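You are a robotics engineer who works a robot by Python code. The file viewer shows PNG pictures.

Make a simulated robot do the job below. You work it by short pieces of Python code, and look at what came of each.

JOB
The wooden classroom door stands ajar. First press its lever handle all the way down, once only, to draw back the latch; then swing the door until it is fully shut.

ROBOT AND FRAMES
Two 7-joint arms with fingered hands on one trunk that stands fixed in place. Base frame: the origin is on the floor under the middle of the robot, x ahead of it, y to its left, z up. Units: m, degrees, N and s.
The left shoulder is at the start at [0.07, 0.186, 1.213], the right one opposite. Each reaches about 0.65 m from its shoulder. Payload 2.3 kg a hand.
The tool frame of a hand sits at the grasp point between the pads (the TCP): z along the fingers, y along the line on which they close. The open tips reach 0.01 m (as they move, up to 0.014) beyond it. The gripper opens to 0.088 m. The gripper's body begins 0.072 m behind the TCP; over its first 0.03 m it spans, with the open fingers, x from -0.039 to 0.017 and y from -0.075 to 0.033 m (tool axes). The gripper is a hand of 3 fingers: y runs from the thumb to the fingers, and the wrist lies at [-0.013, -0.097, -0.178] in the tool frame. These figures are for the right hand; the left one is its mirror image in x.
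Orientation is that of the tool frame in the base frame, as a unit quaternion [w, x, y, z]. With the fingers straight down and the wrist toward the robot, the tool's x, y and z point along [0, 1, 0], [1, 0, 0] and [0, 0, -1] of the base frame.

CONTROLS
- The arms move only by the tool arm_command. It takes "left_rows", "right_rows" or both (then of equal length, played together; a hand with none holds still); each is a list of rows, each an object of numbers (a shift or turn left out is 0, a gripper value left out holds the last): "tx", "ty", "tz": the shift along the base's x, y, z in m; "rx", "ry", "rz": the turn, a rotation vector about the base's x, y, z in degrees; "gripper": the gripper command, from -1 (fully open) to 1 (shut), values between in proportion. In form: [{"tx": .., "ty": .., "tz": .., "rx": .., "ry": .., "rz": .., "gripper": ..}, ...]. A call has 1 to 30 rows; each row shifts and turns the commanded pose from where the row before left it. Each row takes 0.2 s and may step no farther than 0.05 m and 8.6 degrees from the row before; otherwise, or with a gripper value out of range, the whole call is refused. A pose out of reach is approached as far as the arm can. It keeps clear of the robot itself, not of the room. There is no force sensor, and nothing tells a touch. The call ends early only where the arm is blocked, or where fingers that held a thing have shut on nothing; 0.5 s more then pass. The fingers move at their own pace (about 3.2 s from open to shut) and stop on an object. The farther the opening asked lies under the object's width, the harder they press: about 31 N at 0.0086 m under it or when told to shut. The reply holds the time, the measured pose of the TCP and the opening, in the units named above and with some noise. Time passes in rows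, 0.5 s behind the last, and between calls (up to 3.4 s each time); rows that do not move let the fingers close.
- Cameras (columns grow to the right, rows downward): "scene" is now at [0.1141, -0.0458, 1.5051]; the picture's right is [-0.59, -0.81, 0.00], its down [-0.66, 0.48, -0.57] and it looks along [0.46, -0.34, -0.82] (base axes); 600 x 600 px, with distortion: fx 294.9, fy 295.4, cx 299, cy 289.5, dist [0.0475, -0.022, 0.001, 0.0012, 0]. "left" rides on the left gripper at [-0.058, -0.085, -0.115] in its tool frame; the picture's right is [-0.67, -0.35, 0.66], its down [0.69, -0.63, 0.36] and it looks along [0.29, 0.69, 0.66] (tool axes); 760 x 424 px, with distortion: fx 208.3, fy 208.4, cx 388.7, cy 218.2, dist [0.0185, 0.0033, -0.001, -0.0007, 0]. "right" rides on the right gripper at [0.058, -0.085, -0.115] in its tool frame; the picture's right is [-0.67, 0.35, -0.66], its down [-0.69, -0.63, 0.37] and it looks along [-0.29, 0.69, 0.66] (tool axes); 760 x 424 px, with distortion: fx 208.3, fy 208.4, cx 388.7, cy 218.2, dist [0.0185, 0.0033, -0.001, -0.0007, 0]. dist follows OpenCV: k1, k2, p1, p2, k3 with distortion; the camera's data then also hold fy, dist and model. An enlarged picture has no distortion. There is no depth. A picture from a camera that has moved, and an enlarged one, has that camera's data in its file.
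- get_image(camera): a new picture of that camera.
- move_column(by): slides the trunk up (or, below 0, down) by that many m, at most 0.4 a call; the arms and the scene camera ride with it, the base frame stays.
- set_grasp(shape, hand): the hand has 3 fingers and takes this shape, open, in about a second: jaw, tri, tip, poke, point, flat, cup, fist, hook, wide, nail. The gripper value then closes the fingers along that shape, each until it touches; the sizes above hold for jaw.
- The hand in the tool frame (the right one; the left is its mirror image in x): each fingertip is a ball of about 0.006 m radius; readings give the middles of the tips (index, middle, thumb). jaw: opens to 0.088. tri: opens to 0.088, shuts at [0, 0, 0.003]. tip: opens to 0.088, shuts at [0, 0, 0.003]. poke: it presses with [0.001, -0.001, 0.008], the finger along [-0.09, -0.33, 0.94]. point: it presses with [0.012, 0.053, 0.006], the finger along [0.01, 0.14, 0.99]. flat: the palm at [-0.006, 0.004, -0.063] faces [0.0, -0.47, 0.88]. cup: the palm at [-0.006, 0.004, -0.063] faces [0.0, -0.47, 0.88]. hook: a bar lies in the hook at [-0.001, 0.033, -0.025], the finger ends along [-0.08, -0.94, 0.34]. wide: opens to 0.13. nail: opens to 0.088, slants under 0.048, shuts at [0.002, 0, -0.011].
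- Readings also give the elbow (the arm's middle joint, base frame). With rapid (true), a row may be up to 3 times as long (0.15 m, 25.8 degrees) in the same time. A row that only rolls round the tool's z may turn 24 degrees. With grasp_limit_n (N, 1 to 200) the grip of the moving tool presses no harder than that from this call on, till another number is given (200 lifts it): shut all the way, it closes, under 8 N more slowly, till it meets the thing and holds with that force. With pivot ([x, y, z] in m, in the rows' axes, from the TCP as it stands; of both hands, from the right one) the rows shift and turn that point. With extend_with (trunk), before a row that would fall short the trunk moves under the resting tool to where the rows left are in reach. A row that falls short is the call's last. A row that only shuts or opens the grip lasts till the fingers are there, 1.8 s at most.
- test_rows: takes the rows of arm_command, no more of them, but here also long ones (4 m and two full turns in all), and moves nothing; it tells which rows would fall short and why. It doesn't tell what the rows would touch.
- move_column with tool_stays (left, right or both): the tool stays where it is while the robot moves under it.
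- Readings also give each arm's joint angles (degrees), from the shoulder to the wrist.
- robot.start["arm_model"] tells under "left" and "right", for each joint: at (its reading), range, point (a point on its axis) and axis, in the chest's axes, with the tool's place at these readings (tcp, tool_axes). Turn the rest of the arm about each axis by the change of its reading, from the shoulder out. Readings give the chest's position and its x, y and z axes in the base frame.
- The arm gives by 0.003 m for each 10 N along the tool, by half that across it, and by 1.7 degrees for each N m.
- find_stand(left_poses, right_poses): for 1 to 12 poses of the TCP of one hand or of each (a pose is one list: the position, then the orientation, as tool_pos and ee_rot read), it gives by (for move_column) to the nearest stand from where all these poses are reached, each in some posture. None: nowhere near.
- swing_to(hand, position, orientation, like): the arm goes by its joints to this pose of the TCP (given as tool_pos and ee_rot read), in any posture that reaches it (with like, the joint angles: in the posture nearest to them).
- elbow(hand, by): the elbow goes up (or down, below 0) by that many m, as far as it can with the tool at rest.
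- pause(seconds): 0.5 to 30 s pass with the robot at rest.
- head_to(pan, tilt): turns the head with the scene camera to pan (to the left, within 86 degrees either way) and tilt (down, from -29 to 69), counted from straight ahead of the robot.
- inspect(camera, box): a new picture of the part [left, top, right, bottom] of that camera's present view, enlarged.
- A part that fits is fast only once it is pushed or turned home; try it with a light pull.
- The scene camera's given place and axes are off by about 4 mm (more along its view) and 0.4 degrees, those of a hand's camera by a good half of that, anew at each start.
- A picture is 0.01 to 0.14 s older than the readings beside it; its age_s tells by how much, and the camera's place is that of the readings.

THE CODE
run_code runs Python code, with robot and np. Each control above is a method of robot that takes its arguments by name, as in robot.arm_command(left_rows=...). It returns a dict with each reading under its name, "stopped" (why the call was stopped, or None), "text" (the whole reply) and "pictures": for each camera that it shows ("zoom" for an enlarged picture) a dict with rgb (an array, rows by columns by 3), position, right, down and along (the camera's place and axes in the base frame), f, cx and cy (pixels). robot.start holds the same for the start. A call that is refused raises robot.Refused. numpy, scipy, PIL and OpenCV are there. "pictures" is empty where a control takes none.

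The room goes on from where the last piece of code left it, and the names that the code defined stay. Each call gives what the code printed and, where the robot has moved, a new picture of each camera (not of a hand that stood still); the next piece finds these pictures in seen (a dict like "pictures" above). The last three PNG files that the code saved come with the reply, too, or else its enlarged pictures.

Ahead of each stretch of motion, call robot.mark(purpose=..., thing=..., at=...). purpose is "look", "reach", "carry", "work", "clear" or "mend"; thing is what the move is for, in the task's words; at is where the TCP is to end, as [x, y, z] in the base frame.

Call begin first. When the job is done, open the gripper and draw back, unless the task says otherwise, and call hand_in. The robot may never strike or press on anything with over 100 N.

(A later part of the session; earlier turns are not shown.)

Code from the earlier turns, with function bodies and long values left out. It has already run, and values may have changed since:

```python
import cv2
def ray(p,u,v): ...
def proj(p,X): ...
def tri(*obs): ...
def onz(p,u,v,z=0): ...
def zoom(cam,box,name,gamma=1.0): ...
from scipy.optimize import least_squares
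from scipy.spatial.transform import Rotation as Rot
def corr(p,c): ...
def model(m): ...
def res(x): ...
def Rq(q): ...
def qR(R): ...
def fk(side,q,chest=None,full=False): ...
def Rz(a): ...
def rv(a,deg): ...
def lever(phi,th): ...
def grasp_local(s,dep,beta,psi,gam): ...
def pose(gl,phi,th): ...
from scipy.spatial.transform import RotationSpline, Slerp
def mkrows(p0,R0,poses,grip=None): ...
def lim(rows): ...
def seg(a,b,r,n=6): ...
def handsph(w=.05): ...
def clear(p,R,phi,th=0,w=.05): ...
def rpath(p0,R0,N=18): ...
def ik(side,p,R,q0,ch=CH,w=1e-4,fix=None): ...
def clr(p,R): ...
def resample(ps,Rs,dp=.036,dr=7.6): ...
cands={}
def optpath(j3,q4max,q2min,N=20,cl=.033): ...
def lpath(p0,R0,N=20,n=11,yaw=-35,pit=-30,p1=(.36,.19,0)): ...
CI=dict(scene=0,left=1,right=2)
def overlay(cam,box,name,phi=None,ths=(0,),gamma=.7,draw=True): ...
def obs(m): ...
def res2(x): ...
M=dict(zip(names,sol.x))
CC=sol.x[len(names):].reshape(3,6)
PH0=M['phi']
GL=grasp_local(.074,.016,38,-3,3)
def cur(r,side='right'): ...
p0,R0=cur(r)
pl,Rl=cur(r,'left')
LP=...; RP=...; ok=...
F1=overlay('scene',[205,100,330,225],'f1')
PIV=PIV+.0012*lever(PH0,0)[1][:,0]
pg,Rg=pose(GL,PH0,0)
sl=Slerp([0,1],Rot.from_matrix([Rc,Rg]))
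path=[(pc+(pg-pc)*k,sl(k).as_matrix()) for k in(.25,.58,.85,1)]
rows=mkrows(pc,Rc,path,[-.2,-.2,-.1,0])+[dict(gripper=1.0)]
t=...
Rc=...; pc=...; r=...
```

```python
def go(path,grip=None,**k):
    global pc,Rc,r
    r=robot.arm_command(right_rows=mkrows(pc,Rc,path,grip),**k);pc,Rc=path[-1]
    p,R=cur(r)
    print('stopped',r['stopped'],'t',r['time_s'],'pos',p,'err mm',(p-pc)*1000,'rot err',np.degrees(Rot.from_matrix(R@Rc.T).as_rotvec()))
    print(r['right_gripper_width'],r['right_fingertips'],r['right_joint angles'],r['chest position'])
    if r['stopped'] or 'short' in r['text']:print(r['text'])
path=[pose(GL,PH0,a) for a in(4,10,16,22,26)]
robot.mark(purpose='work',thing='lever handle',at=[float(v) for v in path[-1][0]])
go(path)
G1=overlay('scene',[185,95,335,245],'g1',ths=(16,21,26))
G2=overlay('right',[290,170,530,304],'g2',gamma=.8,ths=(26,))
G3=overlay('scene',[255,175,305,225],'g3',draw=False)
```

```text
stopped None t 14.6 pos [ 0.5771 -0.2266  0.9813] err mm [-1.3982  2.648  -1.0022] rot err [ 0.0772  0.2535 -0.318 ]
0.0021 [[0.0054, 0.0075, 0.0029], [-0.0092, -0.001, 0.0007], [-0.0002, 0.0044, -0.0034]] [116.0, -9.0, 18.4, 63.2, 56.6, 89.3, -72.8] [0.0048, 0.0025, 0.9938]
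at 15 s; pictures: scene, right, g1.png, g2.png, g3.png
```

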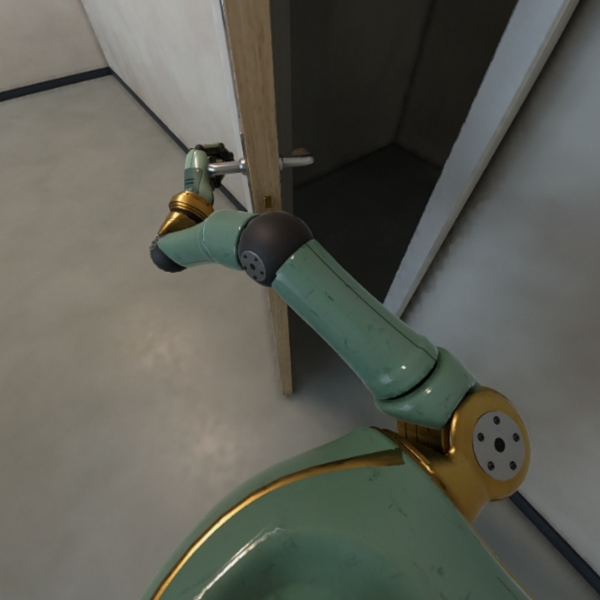

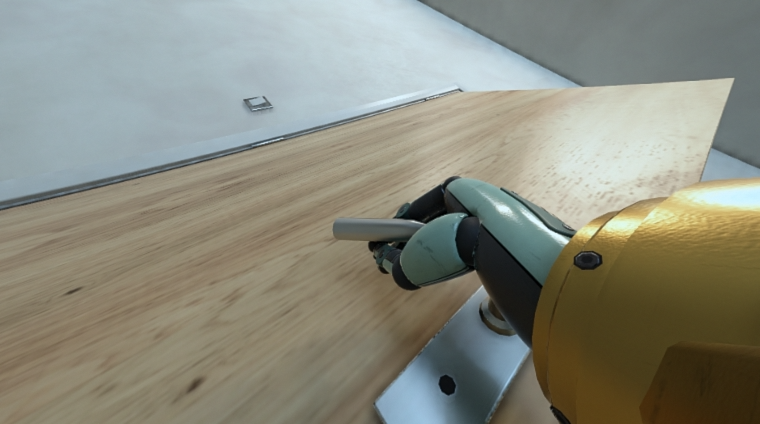

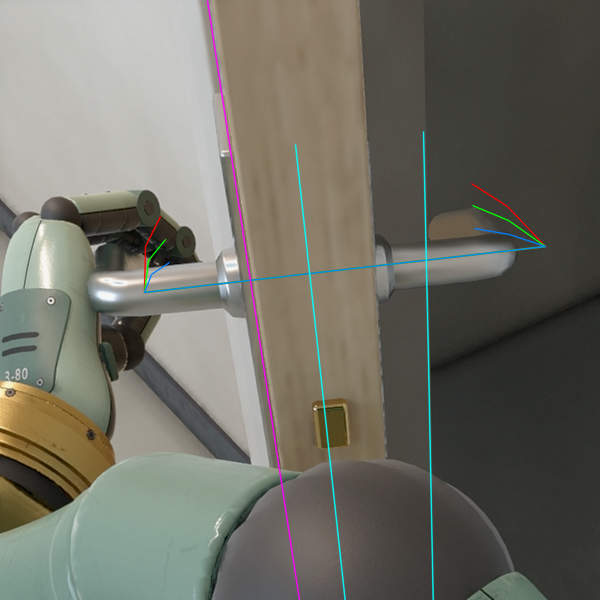

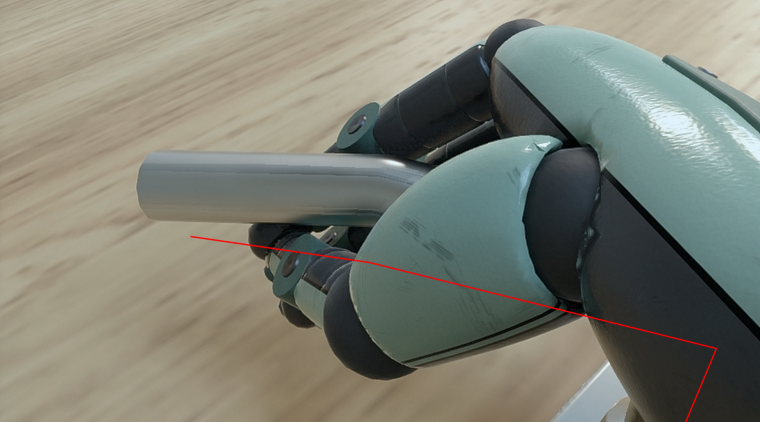

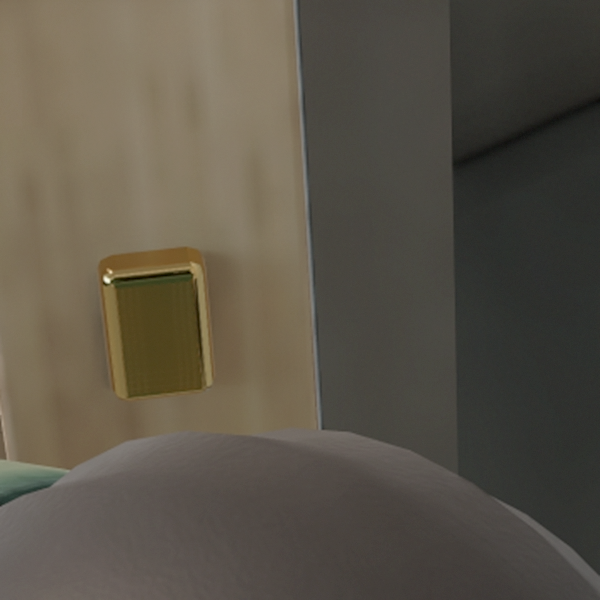

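```python
def fit_phi(p,cam,pts,x0=None):
    q=corr(p,CC[CI[cam]])
    def f(x):
        o,L=lever(x[0],0);out=[]
        for sg,u,v in pts:
            a,b=proj(q,[o+L@np.array([-M['s0']-.0012,-M['h']+sg*M['t']/2,z]) for z in(-.05,.05)]);e=(b-a)/np.linalg.norm(b-a);out.append(e[0]*(v-a[1])-e[1]*(u-a[0]))
        return out
    s=least_squares(f,[PH0 if x0 is None else x0]);return s.x[0],s.fun
def onplane(p,cam,u,v,phi,off):
    o,d=ray(corr(p,CC[CI[cam]]),u,v);c,L=lever(phi,0);k=((c-o)@L[:,1]+off)/(d@L[:,1]);return L.T@(o+k*d-c)
ph,e=fit_phi(G3,'scene',[(-1,298,0),(-1,321,425)]);print(ph,np.degrees(ph-PH0),e)
print('bolt now: base top',onplane(G3,'scene',150,251,ph,-M['h']),'front top',onplane(G3,'scene',152,273,ph,-M['h']))
def bolt(p,phi,base,front):
    q=corr(p,CC[0]);c,L=lever(phi,0);o,d=ray(q,*base);k=((c-o)@L[:,0]-M['s0'])/(d@L[:,0]);B=o+k*d
    return (B-onz(q,*front,B[2]))@L[:,0]
print('bolt out',bolt(G3,ph,(150,251),(152,273)),'at rest',bolt(F1,PH0,(360,447),(364,472)))
q=corr(G1,CC[0])
for th in(22,24,26,28):
    o,L=lever(ph,th);print(th,proj(q,o+L@[.115,-2*M['h']+.0065,0])[0],proj(q,o+L@[.115,-2*M['h']+.0065,.0083])[0],proj(corr(G2,CC[2]),o+L@[.118,-.007,0])[0])
G4=overlay('scene',[260,125,330,195],'g4',phi=ph,ths=(22,26),gamma=.5)
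G5=overlay('right',[290,170,630,424],'g5',phi=ph,ths=(22,26),gamma=.8)
G6=overlay('left',[400,10,560,130],'g6',phi=ph,ths=(24,),gamma=.7)
```

```text
-0.4531018703448099 -1.252337578887525 [ 0.8275 -0.9298]
bolt now: base top [-0.0604 -0.0779 -0.0122] front top [-0.0598 -0.0779 -0.0159]
bolt out 0.004181399098689647 at rest 0.011880340968184506
22 [443.2926 214.0889] [442.0165 194.653 ] [172.1896 168.2019]
24 [443.9259 223.3955] [442.5628 204.0407] [161.9647 178.0613]
26 [444.6007 232.6653] [443.1525 213.4017] [151.8433 188.3957]
28 [445.3163 241.8931] [443.7849 222.7309] [141.8323 199.2307]
at 15 s; pictures: g4.png, g5.png, g6.png
```

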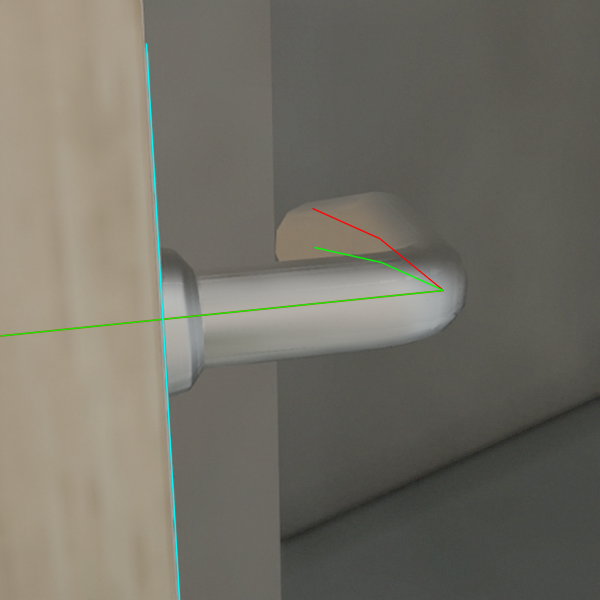

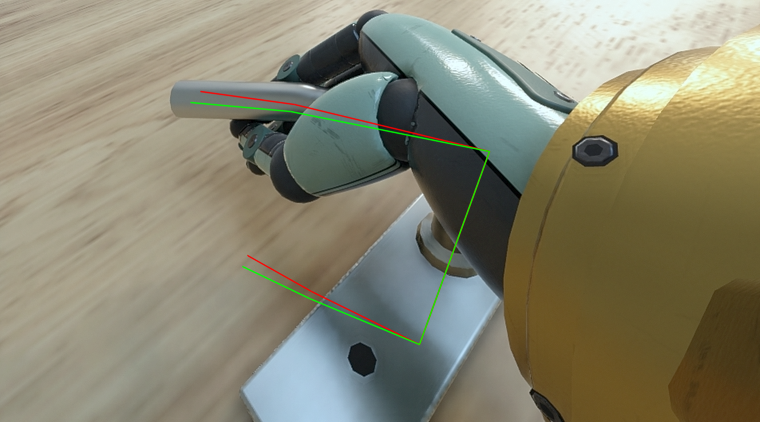

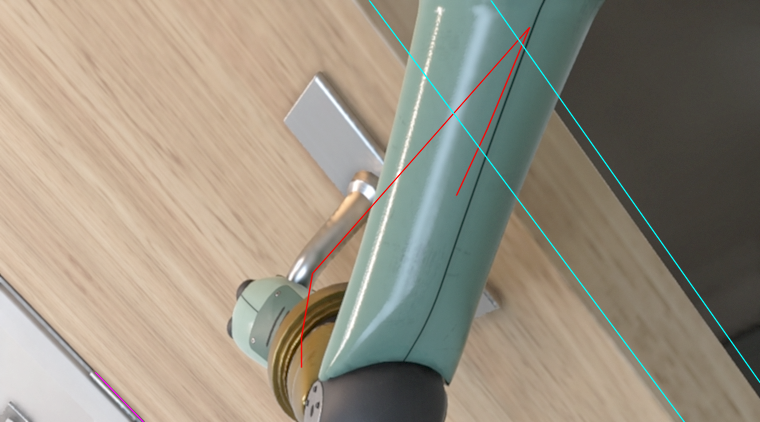

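```python
o,L=lever(ph,26);GL2=(L.T@(pc-o),L.T@Rc);print(GL2[0])
path=[pose(GL2,ph,a) for a in(31,36,39)]
robot.mark(purpose='work',thing='lever handle',at=[float(v) for v in path[-1][0]])
go(path)
G1=overlay('scene',[175,115,325,265],'g1',phi=ph,ths=(34,38),draw=False)
G2=overlay('right',[290,170,530,304],'g2',phi=ph,gamma=.8,ths=(34,38))
G4=overlay('scene',[255,145,325,215],'g4',phi=ph,ths=(34,38),gamma=.5)
```

```text
[ 0.086  -0.0252 -0.0005]
stopped None t 15.8 pos [ 0.5689 -0.2244  0.9672] err mm [-0.1166  0.2316  1.2535] rot err [-0.1521  0.1744 -0.3682]
0.0042 [[0.0061, 0.0079, 0.0038], [-0.0092, -0.001, 0.0007], [0.0004, 0.0019, -0.0036]] [120.8, -6.6, 23.6, 67.4, 63.0, 84.8, -81.9] [0.004, 0.0011, 0.994]
at 16 s; pictures: scene, right, g1.png, g2.png, g4.png
```

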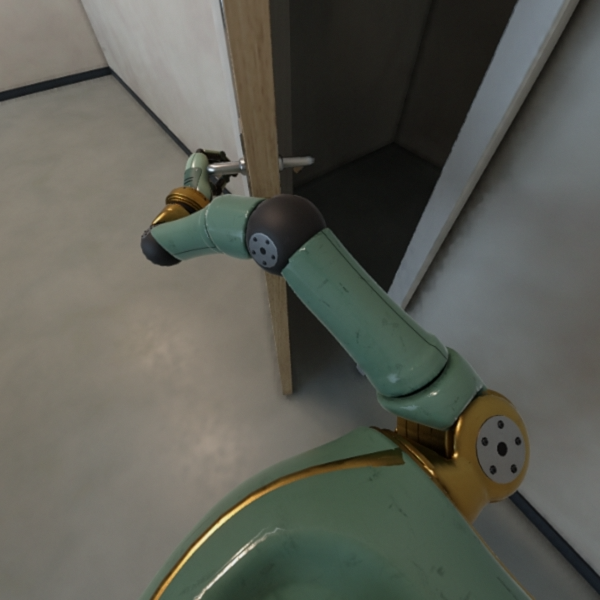

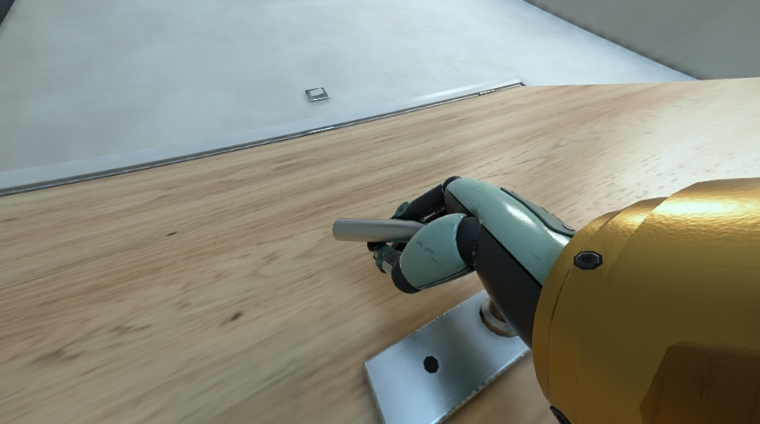

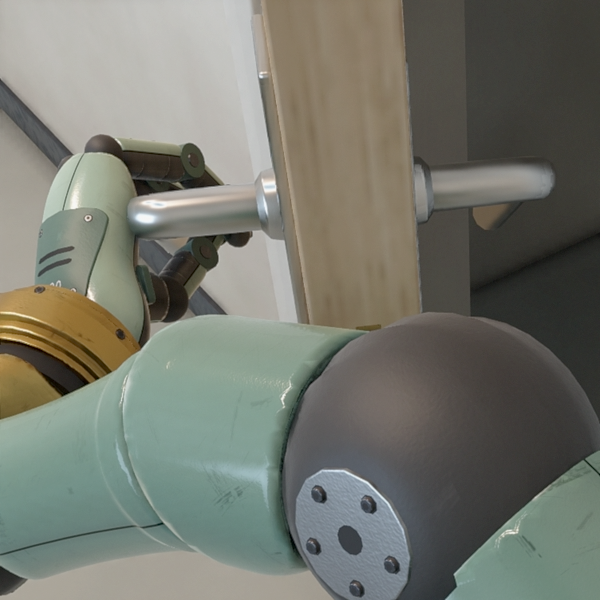

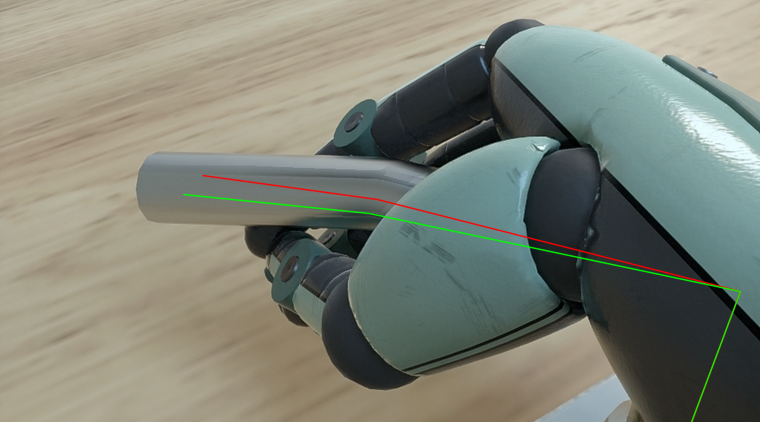

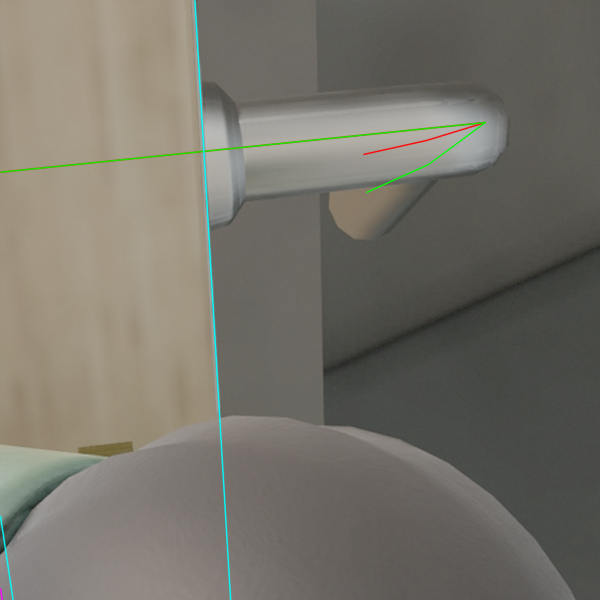

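```python
path=[pose(GL2,ph,a) for a in(41.5,43)]
robot.mark(purpose='work',thing='lever handle',at=[float(v) for v in path[-1][0]])
go(path)
G2b=overlay('right',[290,170,530,304],'g2',phi=ph,gamma=.8,ths=(38,42))
G4b=overlay('scene',[255,145,325,215],'g4',phi=ph,ths=(38,42),gamma=.5)
```

```text
stopped None t 16.8 pos [ 0.5648 -0.2233  0.963 ] err mm [-0.6556 -0.4023  1.5598] rot err [-0.3757  0.1066 -0.3212]
0.0028 [[0.007, 0.0064, 0.0031], [-0.0092, -0.001, 0.0007], [0.0004, 0.0035, -0.0037]] [122.0, -5.7, 25.3, 68.0, 65.3, 83.7, -85.5] [0.0044, 0.0011, 0.994]
at 17 s; pictures: scene, right, g2.png, g4.png
```

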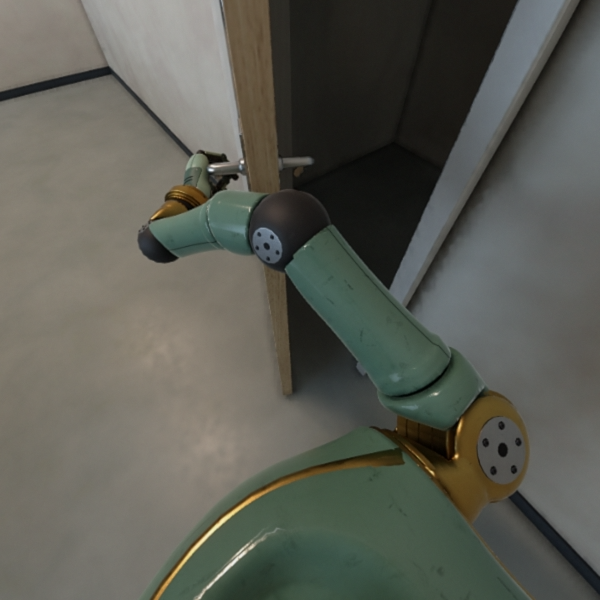

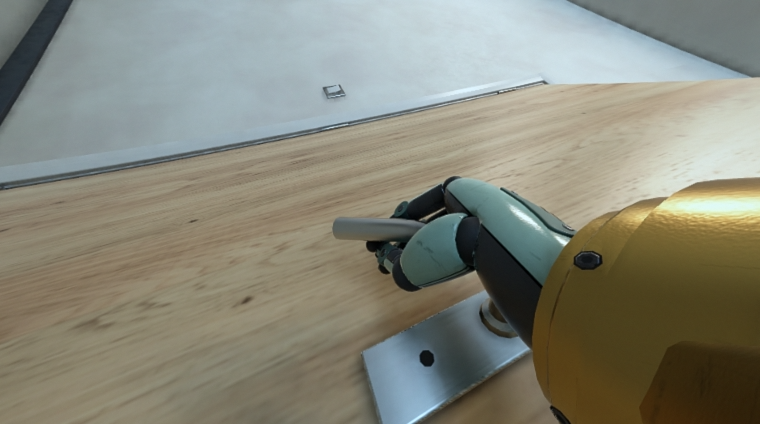

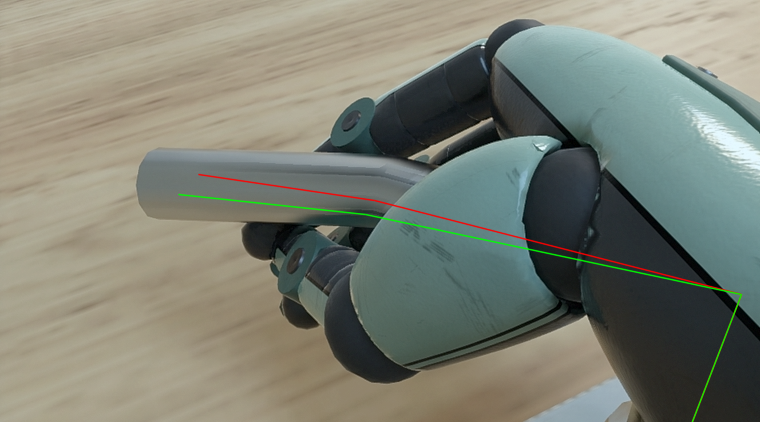

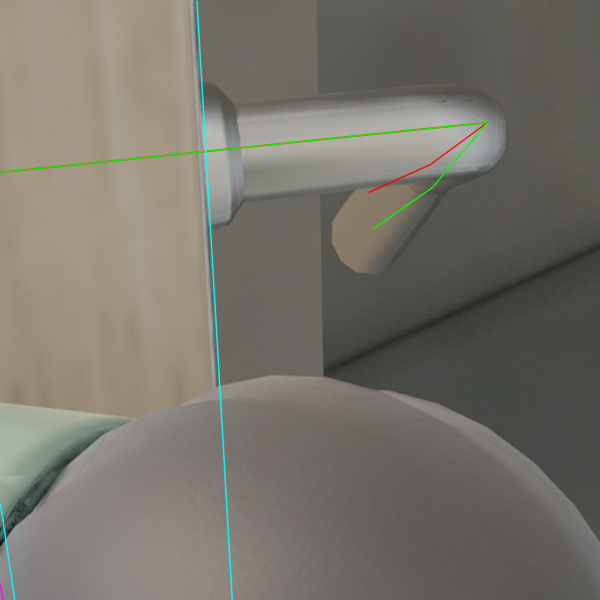

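```python
path=[pose(GL2,ph,a) for a in(46,48)]
robot.mark(purpose='work',thing='lever handle',at=[float(v) for v in path[-1][0]])
go(path)
G2c=overlay('right',[290,170,530,304],'g2',phi=ph,gamma=.8,ths=(42,47))
G4c=overlay('scene',[255,145,325,215],'g4',phi=ph,ths=(42,47),gamma=.5)
```

```text
stopped None t 17.7 pos [ 0.5611 -0.2199  0.9595] err mm [0.4788 0.6439 3.2864] rot err [-0.0603 -0.2014 -0.5083]
0.0038 [[0.0059, 0.0101, 0.0024], [-0.0078, -0.0032, 0.0001], [0.0016, 0.0052, -0.0052]] [123.3, -4.6, 27.4, 68.0, 68.3, 82.5, -89.8] [0.0048, 0.0017, 0.9936]
at 18 s; pictures: scene, right, g2.png, g4.png
```

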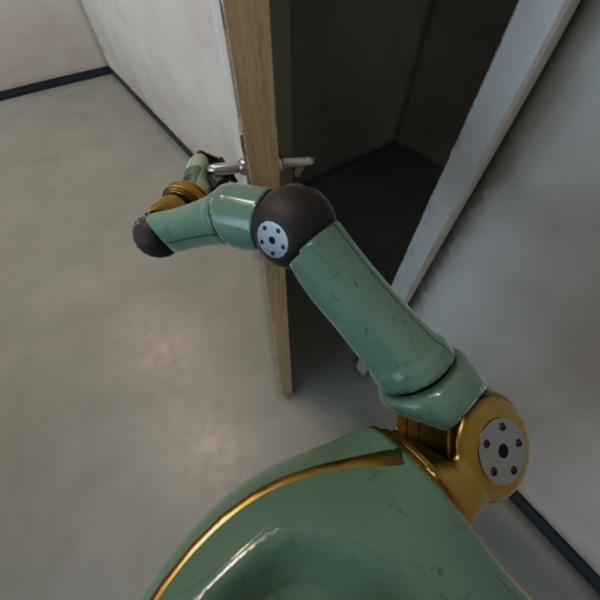

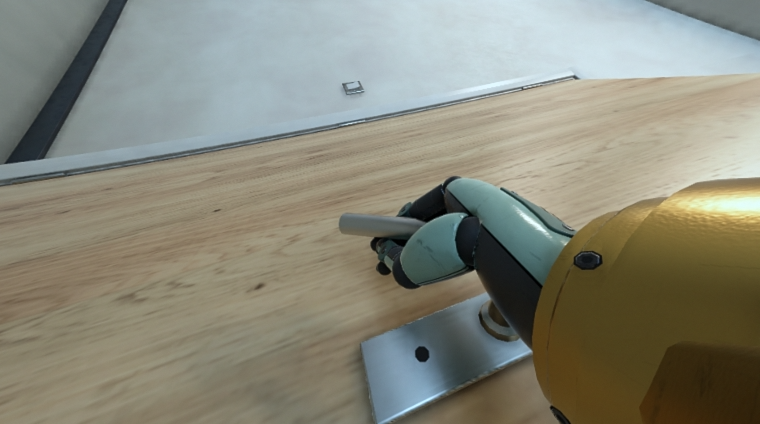

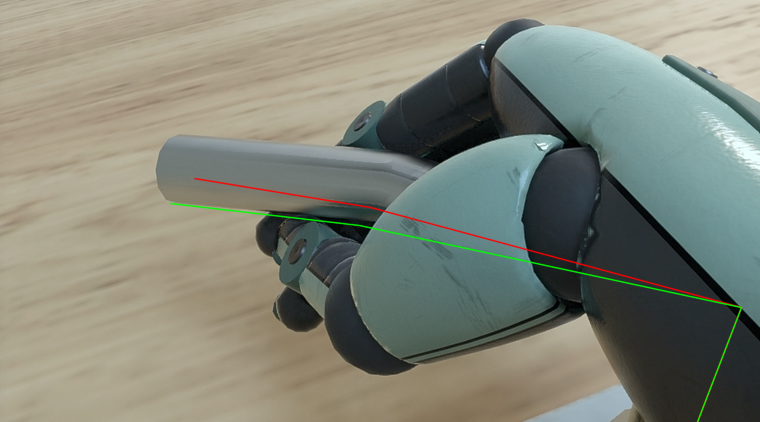

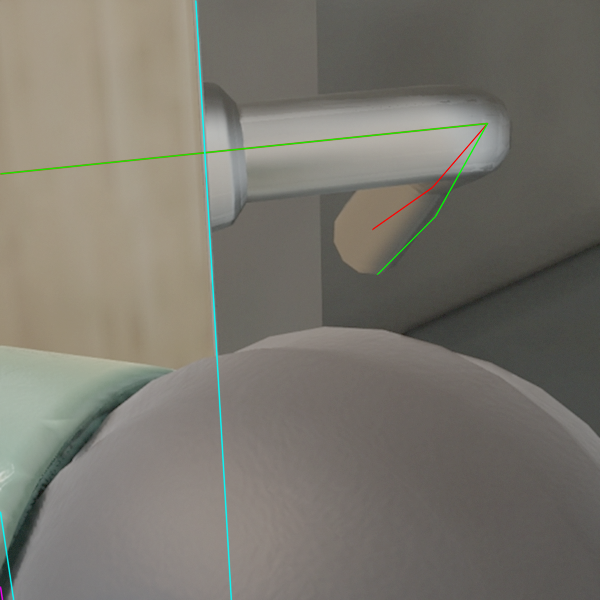

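```python
N=16;u=np.arange(1,N+1)/N;u=(1-np.cos(np.pi*u))/2
PH1=-.035
path=[pose(GL2,ph+(PH1-ph)*k,48-1.5*min(1,(i+1)/4)) for i,k in enumerate(u)]
t=robot.test_rows(right_rows=mkrows(pc,Rc,path+[pose(GL2,.015,46.5)]+[pose(GL2,.015,a) for a in(40,32,24,16,8,0)]));print(t['text'])
if t['text'].startswith('every row'):
    robot.mark(purpose='work',thing='door',at=[float(v) for v in path[-1][0]])
    go(path)
    K1=overlay('scene',[300,70,450,220],'k1',phi=PH1,ths=(42,))
    K2=overlay('right',[290,170,630,424],'k2',phi=PH1,gamma=.8,ths=(42,))
    K3=overlay('left',[460,0,760,300],'k3',phi=PH1,ths=(42,))
```

```text
every row is in reach
right fingertips at the last pose, as now bent (base frame): [[0.515, -0.515, 1.029], [0.504, -0.525, 1.017], [0.507, -0.513, 1.025]]
stopped None t 21.4 pos [ 0.4838 -0.4848  0.9602] err mm [-0.8114  1.749   2.468 ] rot err [-0.472  -0.106  -0.5598]
0.0037 [[0.0055, 0.0087, 0.0036], [-0.0089, -0.0011, 0.0012], [-0.0002, 0.0041, -0.0042]] [162.4, 48.9, -16.8, 101.8, -7.5, 41.8, -61.5] [0.0044, 0.0007, 0.9934]
at 21 s; pictures: scene, right, k1.png, k2.png, k3.png
```

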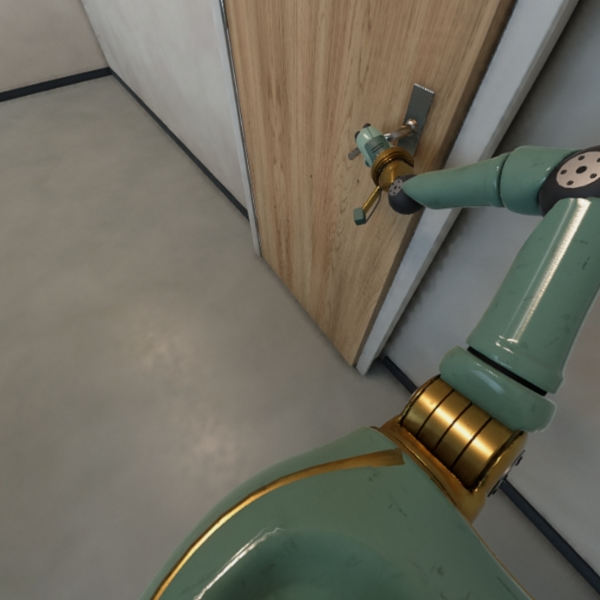

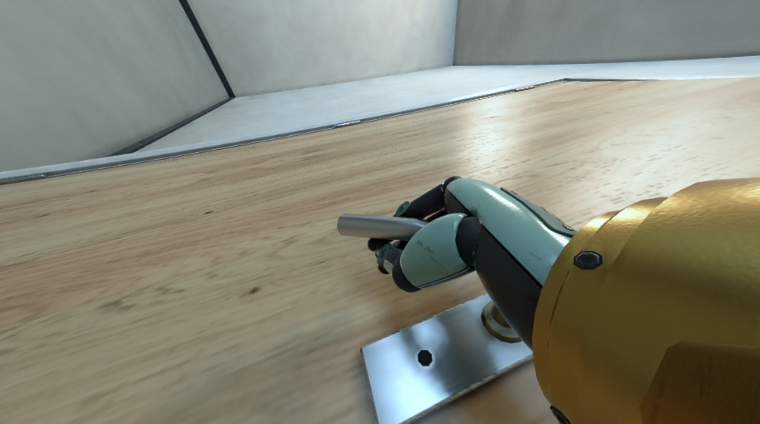

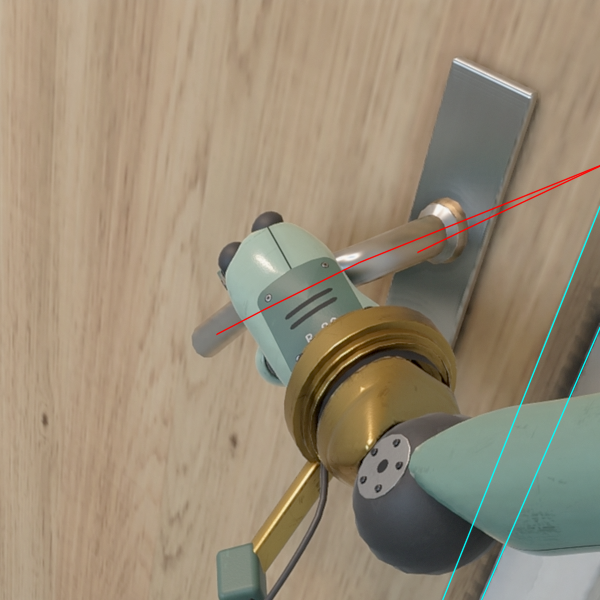

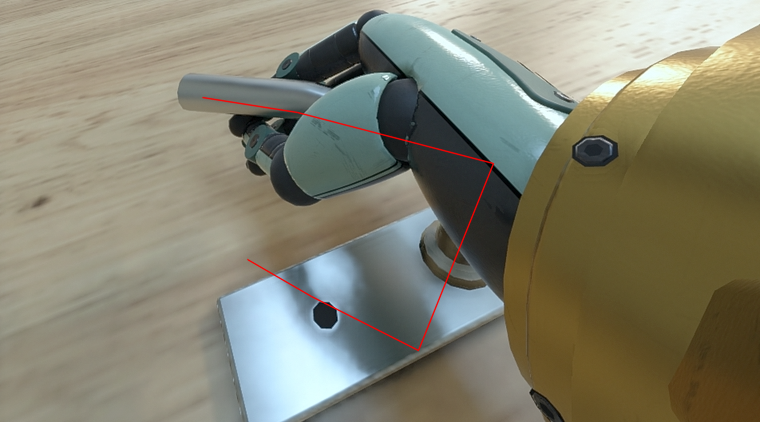

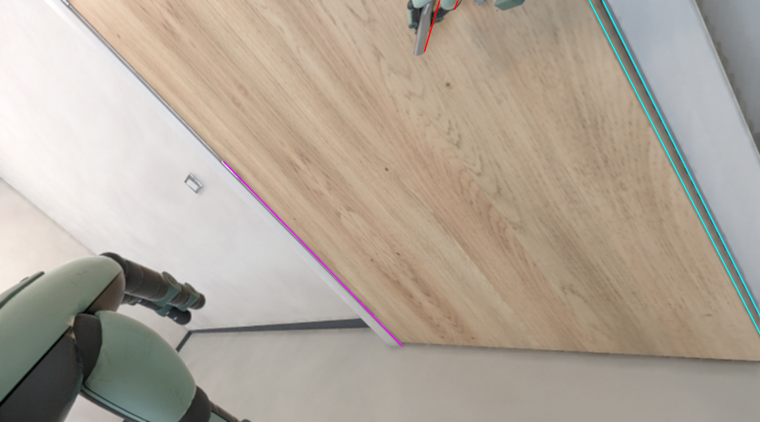

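```python
N1=overlay('scene',[325,320,395,390],'n1',phi=PH1,draw=False)
N2=overlay('scene',[400,50,500,150],'n2',phi=PH1,draw=False)
def plate_phi(p,a,b):
    q=corr(p,CC[0])
    def f(x):
        o,L=lever(x[0],0);y=-M['h']+M['t']/2+M['pth']
        return (proj(q,[o+L@[M['pw']+x[1],y,M['pt']],o+L@[-M['pw']+x[1],y,M['pt']]])-[a,b]).ravel()
    s=least_squares(f,[0,0]);return s.x,s.fun
print(plate_phi(K1,(453,62),(530,98)))
```

```text
(array([-0.044 , -0.0035]), array([ 0.0833, -0.5044, -0.0724,  0.4558]))
at 21 s; pictures: n1.png, n2.png
```

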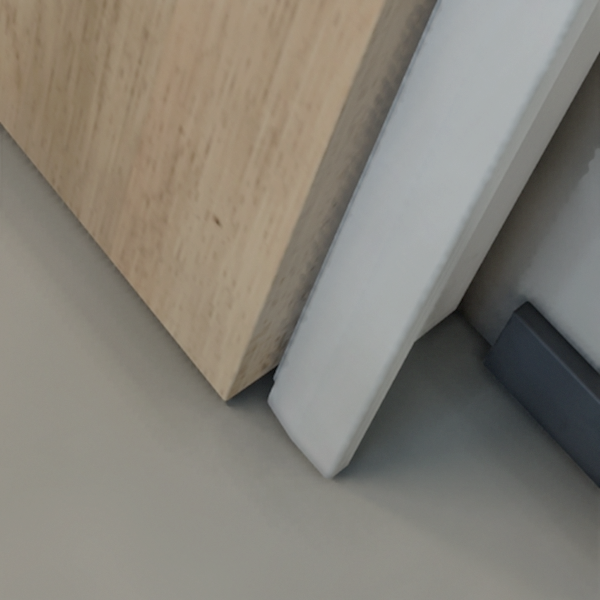

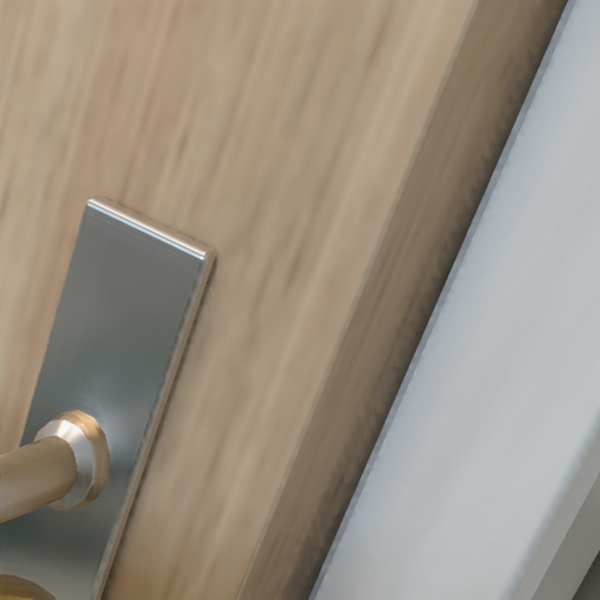

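```python
n1=corr(N1,CC[0]);print('door foot',onz(n1,226,401,.008),onz(n1,0,124,.008),'casing',onz(n1,268,402),onz(n1,331,479),'jamb',onz(n1,273,381))
print(plate_phi(N2,(87,203),(205,259)))
PH2=.005
path=[pose(GL2,a,46.5) for a in(-.027,-.017,-.008,-.001,PH2)]
robot.mark(purpose='work',thing='door',at=[float(v) for v in path[-1][0]])
go(path)
N1b=overlay('scene',[325,320,395,390],'n1',phi=PH1,draw=False)
N2b=overlay('scene',[400,50,500,150],'n2',phi=PH1,draw=False)
K2=overlay('right',[290,170,630,424],'k2',phi=PH2,gamma=.8,ths=(42,))
```

```text
door foot [ 0.3615 -0.5117  0.008 ] [ 0.5539 -0.5177  0.008 ] casing [ 0.3497 -0.532   0.    ] [ 0.3004 -0.5302  0.    ] jamb [ 0.3566 -0.5418  0.    ]
(array([-0.043 , -0.0032]), array([ 0.8123,  0.0886, -0.7565, -0.0658]))
stopped None t 22.9 pos [ 0.4824 -0.5116  0.9588] err mm [-0.7422  1.5405  1.068 ] rot err [-0.1728  0.1684 -0.283 ]
0.0072 [[0.0056, 0.0104, 0.0047], [-0.009, 0.003, 0.0034], [-0.0015, -0.0064, -0.0003]] [165.3, 55.0, -18.6, 94.6, -17.5, 32.9, -58.6] [0.0039, -0.0003, 0.9925]
at 23 s; pictures: scene, right, n1.png, n2.png, k2.png
```

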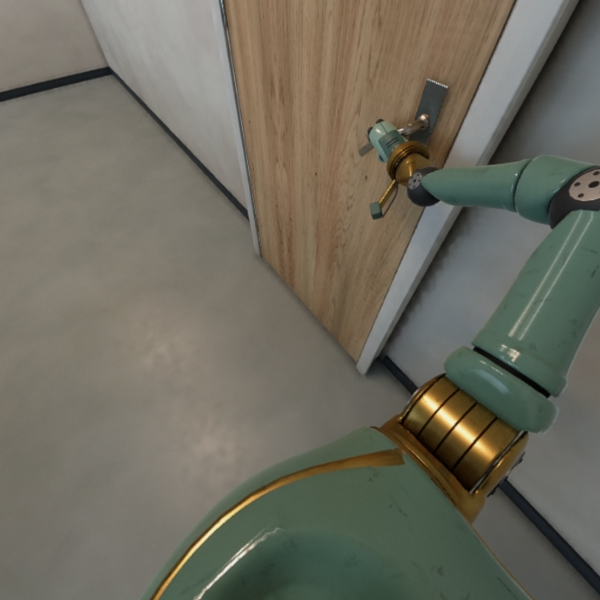

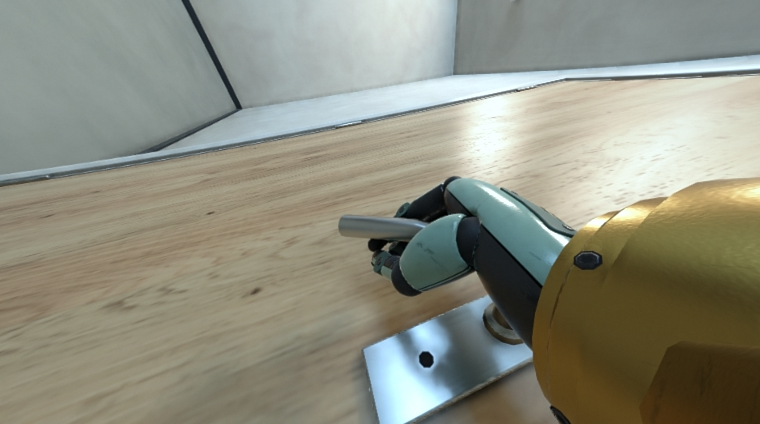

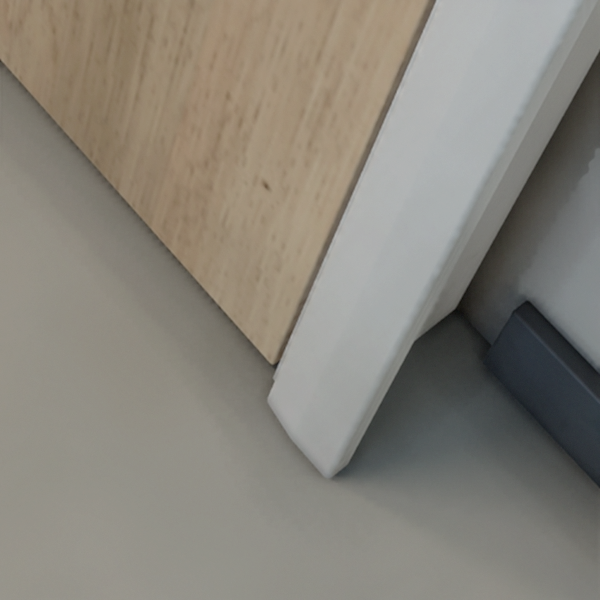

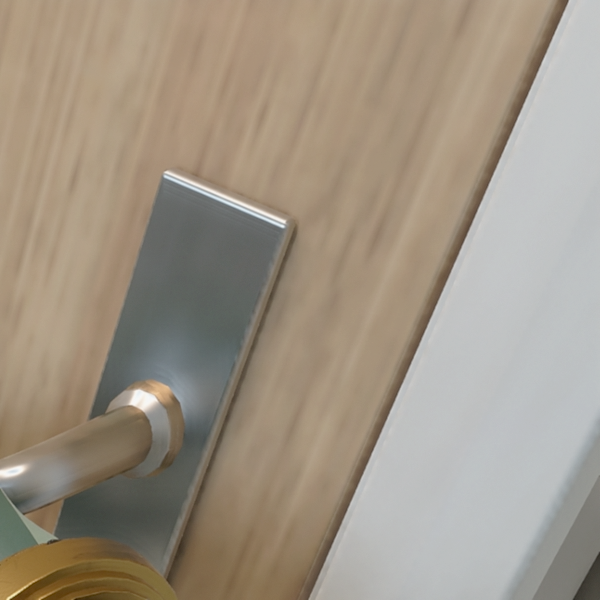

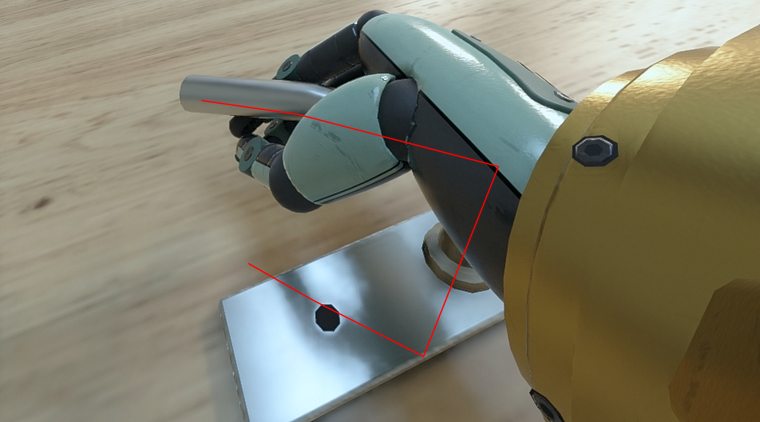

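```python
n1=corr(N1b,CC[0]);print('door foot',onz(n1,273,364,.008),onz(n1,0,60,.008),'jamb',onz(n1,273,381))
print(plate_phi(N2b,(163,174),(286,228)))
def shift(a,b,box):
    l,t,rr_,bb=box;A=cv2.cvtColor(a['rgb'],cv2.COLOR_RGB2GRAY).astype(np.float32);B=cv2.cvtColor(b['rgb'],cv2.COLOR_RGB2GRAY).astype(np.float32)
    m=cv2.matchTemplate(B,A[t:bb,l:rr_],cv2.TM_CCOEFF_NORMED);y,x=np.unravel_index(m.argmax(),m.shape)
    sub=lambda a,b,c:.5*(a-c)/(a-2*b+c)
    return round(x+sub(*m[y,x-1:x+2])-l,1),round(y+sub(*m[y-1:y+2,x])-t,1),round(float(m.max()),2)
print('shift for 0.04 rad',shift(N2,N2b,(70,180,230,290)))
PH3=.011
path=[pose(GL2,a,46.5) for a in(.009,PH3)]
robot.mark(purpose='work',thing='door',at=[float(v) for v in path[-1][0]])
go(path)
N1c=overlay('scene',[325,320,395,390],'n1',phi=PH1,draw=False)
N2c=overlay('scene',[400,50,500,150],'n2',phi=PH1,draw=False)
K2=overlay('right',[290,170,630,424],'k2',phi=PH3,gamma=.8,ths=(42,))
print('plate shift',shift(N2b,N2c,(145,150,310,260)),'knot',shift(N1b,N1c,(200,130,300,230)),'casing',shift(N1b,N1c,(290,420,380,500)))
```

```text
door foot [ 0.3617 -0.5449  0.008 ] [ 0.5845 -0.5428  0.008 ] jamb [ 0.3563 -0.5417  0.    ]
(array([-0.0014, -0.0029]), array([ 0.7801,  0.9746, -0.7391, -0.8621]))
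shift for 0.04 rad (np.float64(78.8), np.float64(-30.0), 0.88)
stopped None t 24.1 pos [ 0.4836 -0.5121  0.9602] err mm [0.5864 5.0335 2.468 ] rot err [-0.5146  0.0176 -0.4255]
0.0067 [[0.0059, 0.0101, 0.0041], [-0.0094, 0.0016, 0.0027], [-0.0013, -0.0063, -0.0012]] [165.5, 56.2, -18.5, 93.3, -19.1, 32.0, -58.3] [0.0018, 0.0026, 0.9941]
plate shift (np.float64(10.3), np.float64(2.9), 1.0) knot (np.float64(1.9), np.float64(0.5), 0.98) casing (np.float64(0.5), np.float64(0.7), 1.0)
at 24 s; pictures: scene, n1.png, n2.png, k2.png
```

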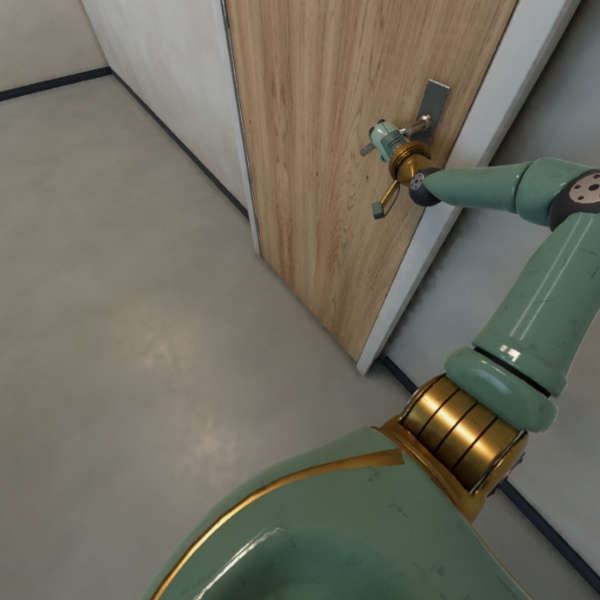

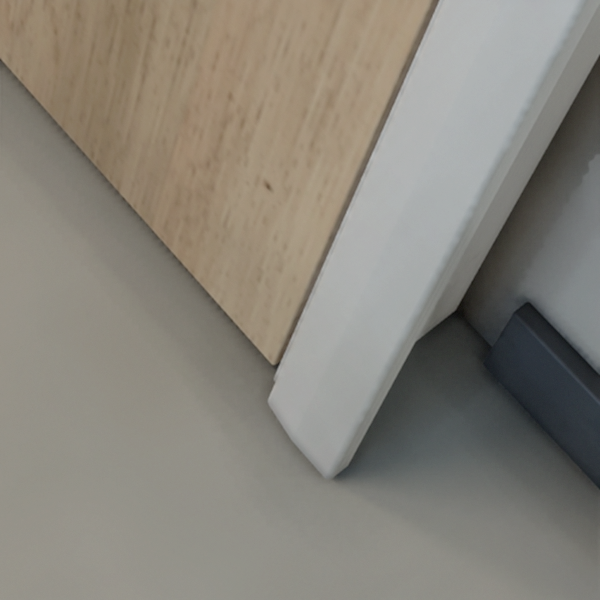

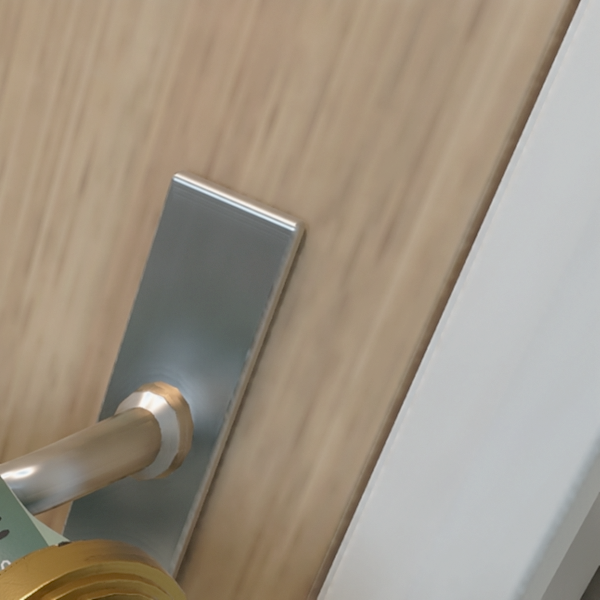

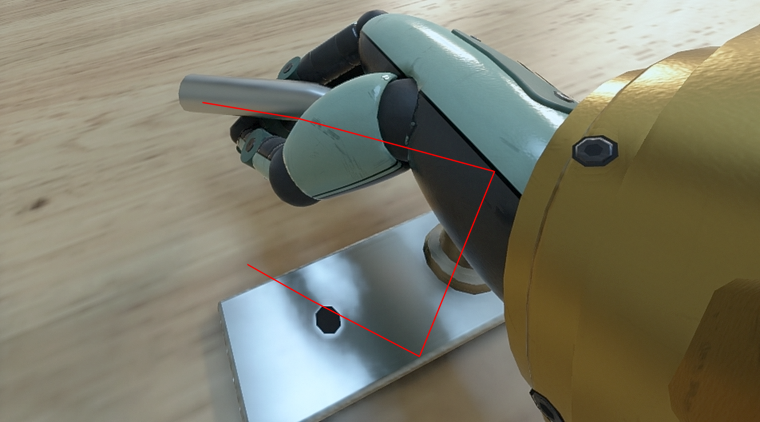

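```python
PH4=.007
path=[pose(GL2,f,a) for f,a in zip((.009,.008)+(PH4,)*6,(43,37,30,23,16,9,4,1))]
t=robot.test_rows(right_rows=mkrows(pc,Rc,path));print(t['text'])
if t['text'].startswith('every row'):
    robot.mark(purpose='work',thing='lever handle',at=[float(v) for v in path[-1][0]])
    go(path)
    N1d=overlay('scene',[325,320,395,390],'n1',phi=0,draw=False)
    K1=overlay('scene',[330,50,480,200],'k1',phi=0,ths=(0,))
    K2=overlay('right',[290,170,630,424],'k2',phi=0,gamma=.8,ths=(0,))
    print('knot',shift(N1b,N1d,(200,130,300,230)),'casing',shift(N1b,N1d,(290,420,380,500)))
```

```text
every row is in reach
right fingertips at the last pose, as now bent (base frame): [[0.514, -0.51, 1.023], [0.506, -0.521, 1.021], [0.507, -0.511, 1.02]]
stopped None t 26.4 pos [ 0.51   -0.5124  1.0195] err mm [-0.202   1.8817  1.0658] rot err [-0.1543  0.3488 -0.1356]
0.0057 [[0.0024, 0.0019, 0.001], [-0.011, 0.0012, 0.0023], [-0.0023, -0.0011, -0.0034]] [124.8, 63.6, 17.3, 76.8, -39.1, 74.1, -30.1] [0.0033, 0.0019, 0.994]
knot (np.float64(0.5), np.float64(0.3), 0.98) casing (np.float64(-0.3), np.float64(0.7), 1.0)
at 26 s; pictures: scene, right, n1.png, k1.png, k2.png
```

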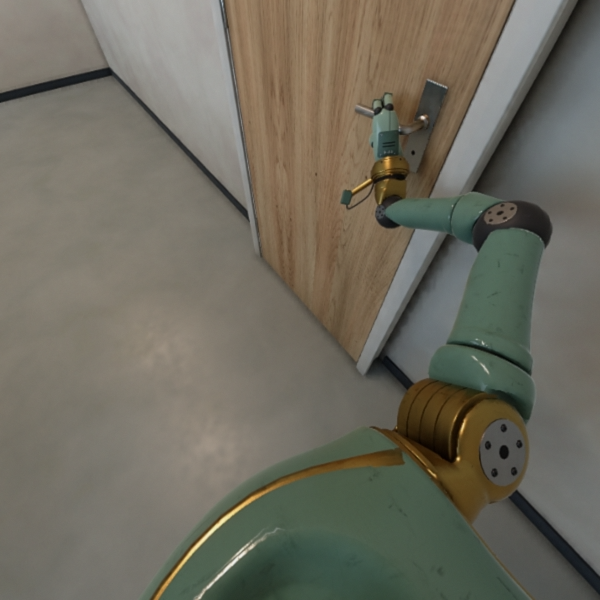

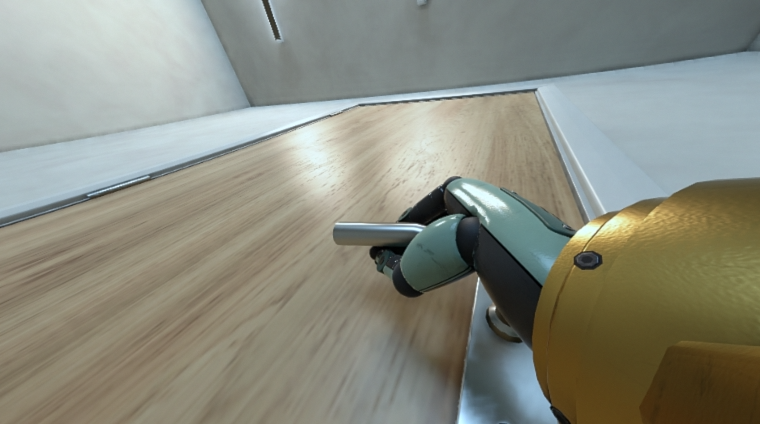

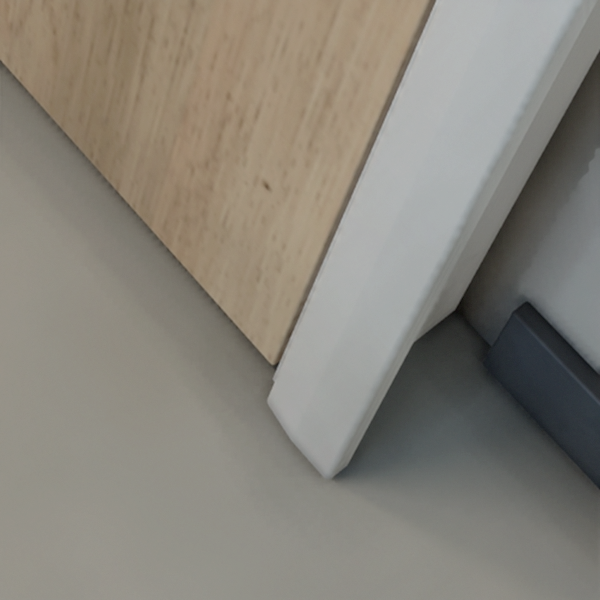

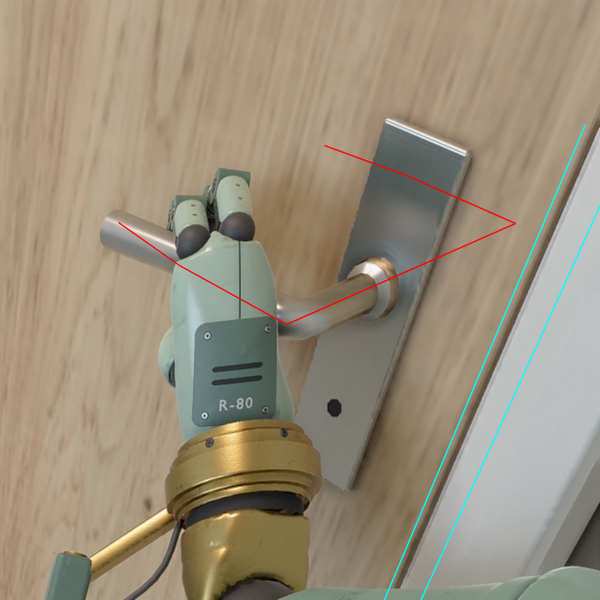

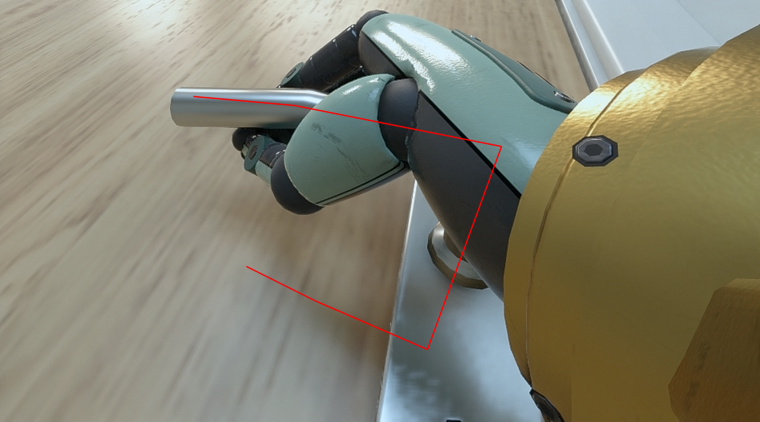

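```python
dv=np.array([-.06,.13,0]);pe=pc+dv
path=[(pc+dv*k,Rc) for k in(.06,.18,.38,.62,.85,1)]
t=robot.test_rows(right_rows=mkrows(pc,Rc,path));print(t['text'])
robot.mark(purpose='clear',thing='lever handle',at=[float(v) for v in pe])
go([(pc,Rc)],-1)
if r['right_gripper_width']>.04 and t['text'].startswith('every row'):
    go(path,-1)
N1e=overlay('scene',[325,320,395,390],'n1',phi=0,draw=False)
K1=overlay('scene',[330,50,480,200],'k1',phi=0,ths=(0,))
N2e=overlay('scene',[410,100,490,180],'n2',phi=0,draw=False)
print('knot',shift(N1b,N1e,(200,130,300,230)),'casing',shift(N1b,N1e,(290,420,380,500)))
```

```text
every row is in reach
right fingertips at the last pose, as now bent (base frame): [[0.452, -0.381, 1.02], [0.445, -0.392, 1.02], [0.445, -0.382, 1.019]]
stopped None t 28.4 pos [ 0.5102 -0.5125  1.0196] err mm [-0.002   1.7817  1.1658] rot err [-0.1617  0.347  -0.2802]
0.0857 [[0.0057, 0.0499, 0.0023], [-0.0094, 0.0498, 0.0041], [-0.0005, -0.0505, 0.0017]] [124.5, 63.4, 17.5, 76.5, -38.9, 74.2, -30.0] [0.003, 0.002, 0.994]
stopped None t 30.1 pos [ 0.451  -0.3838  1.0177] err mm [ 0.798   0.4817 -0.7342] rot err [-0.2937  0.2854  0.0891]
0.0857 [[0.0057, 0.0499, 0.0023], [-0.0094, 0.0498, 0.0041], [0.0005, -0.0496, 0.0013]] [138.1, 69.3, 14.1, 121.6, -39.9, 98.0, -61.5] [0.0028, 0.0011, 0.9931]
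knot (np.float64(0.6), np.float64(-0.4), 0.98) casing (np.float64(0.2), np.float64(0.1), 1.0)
at 30 s; pictures: scene, right, n1.png, k1.png, n2.png
```

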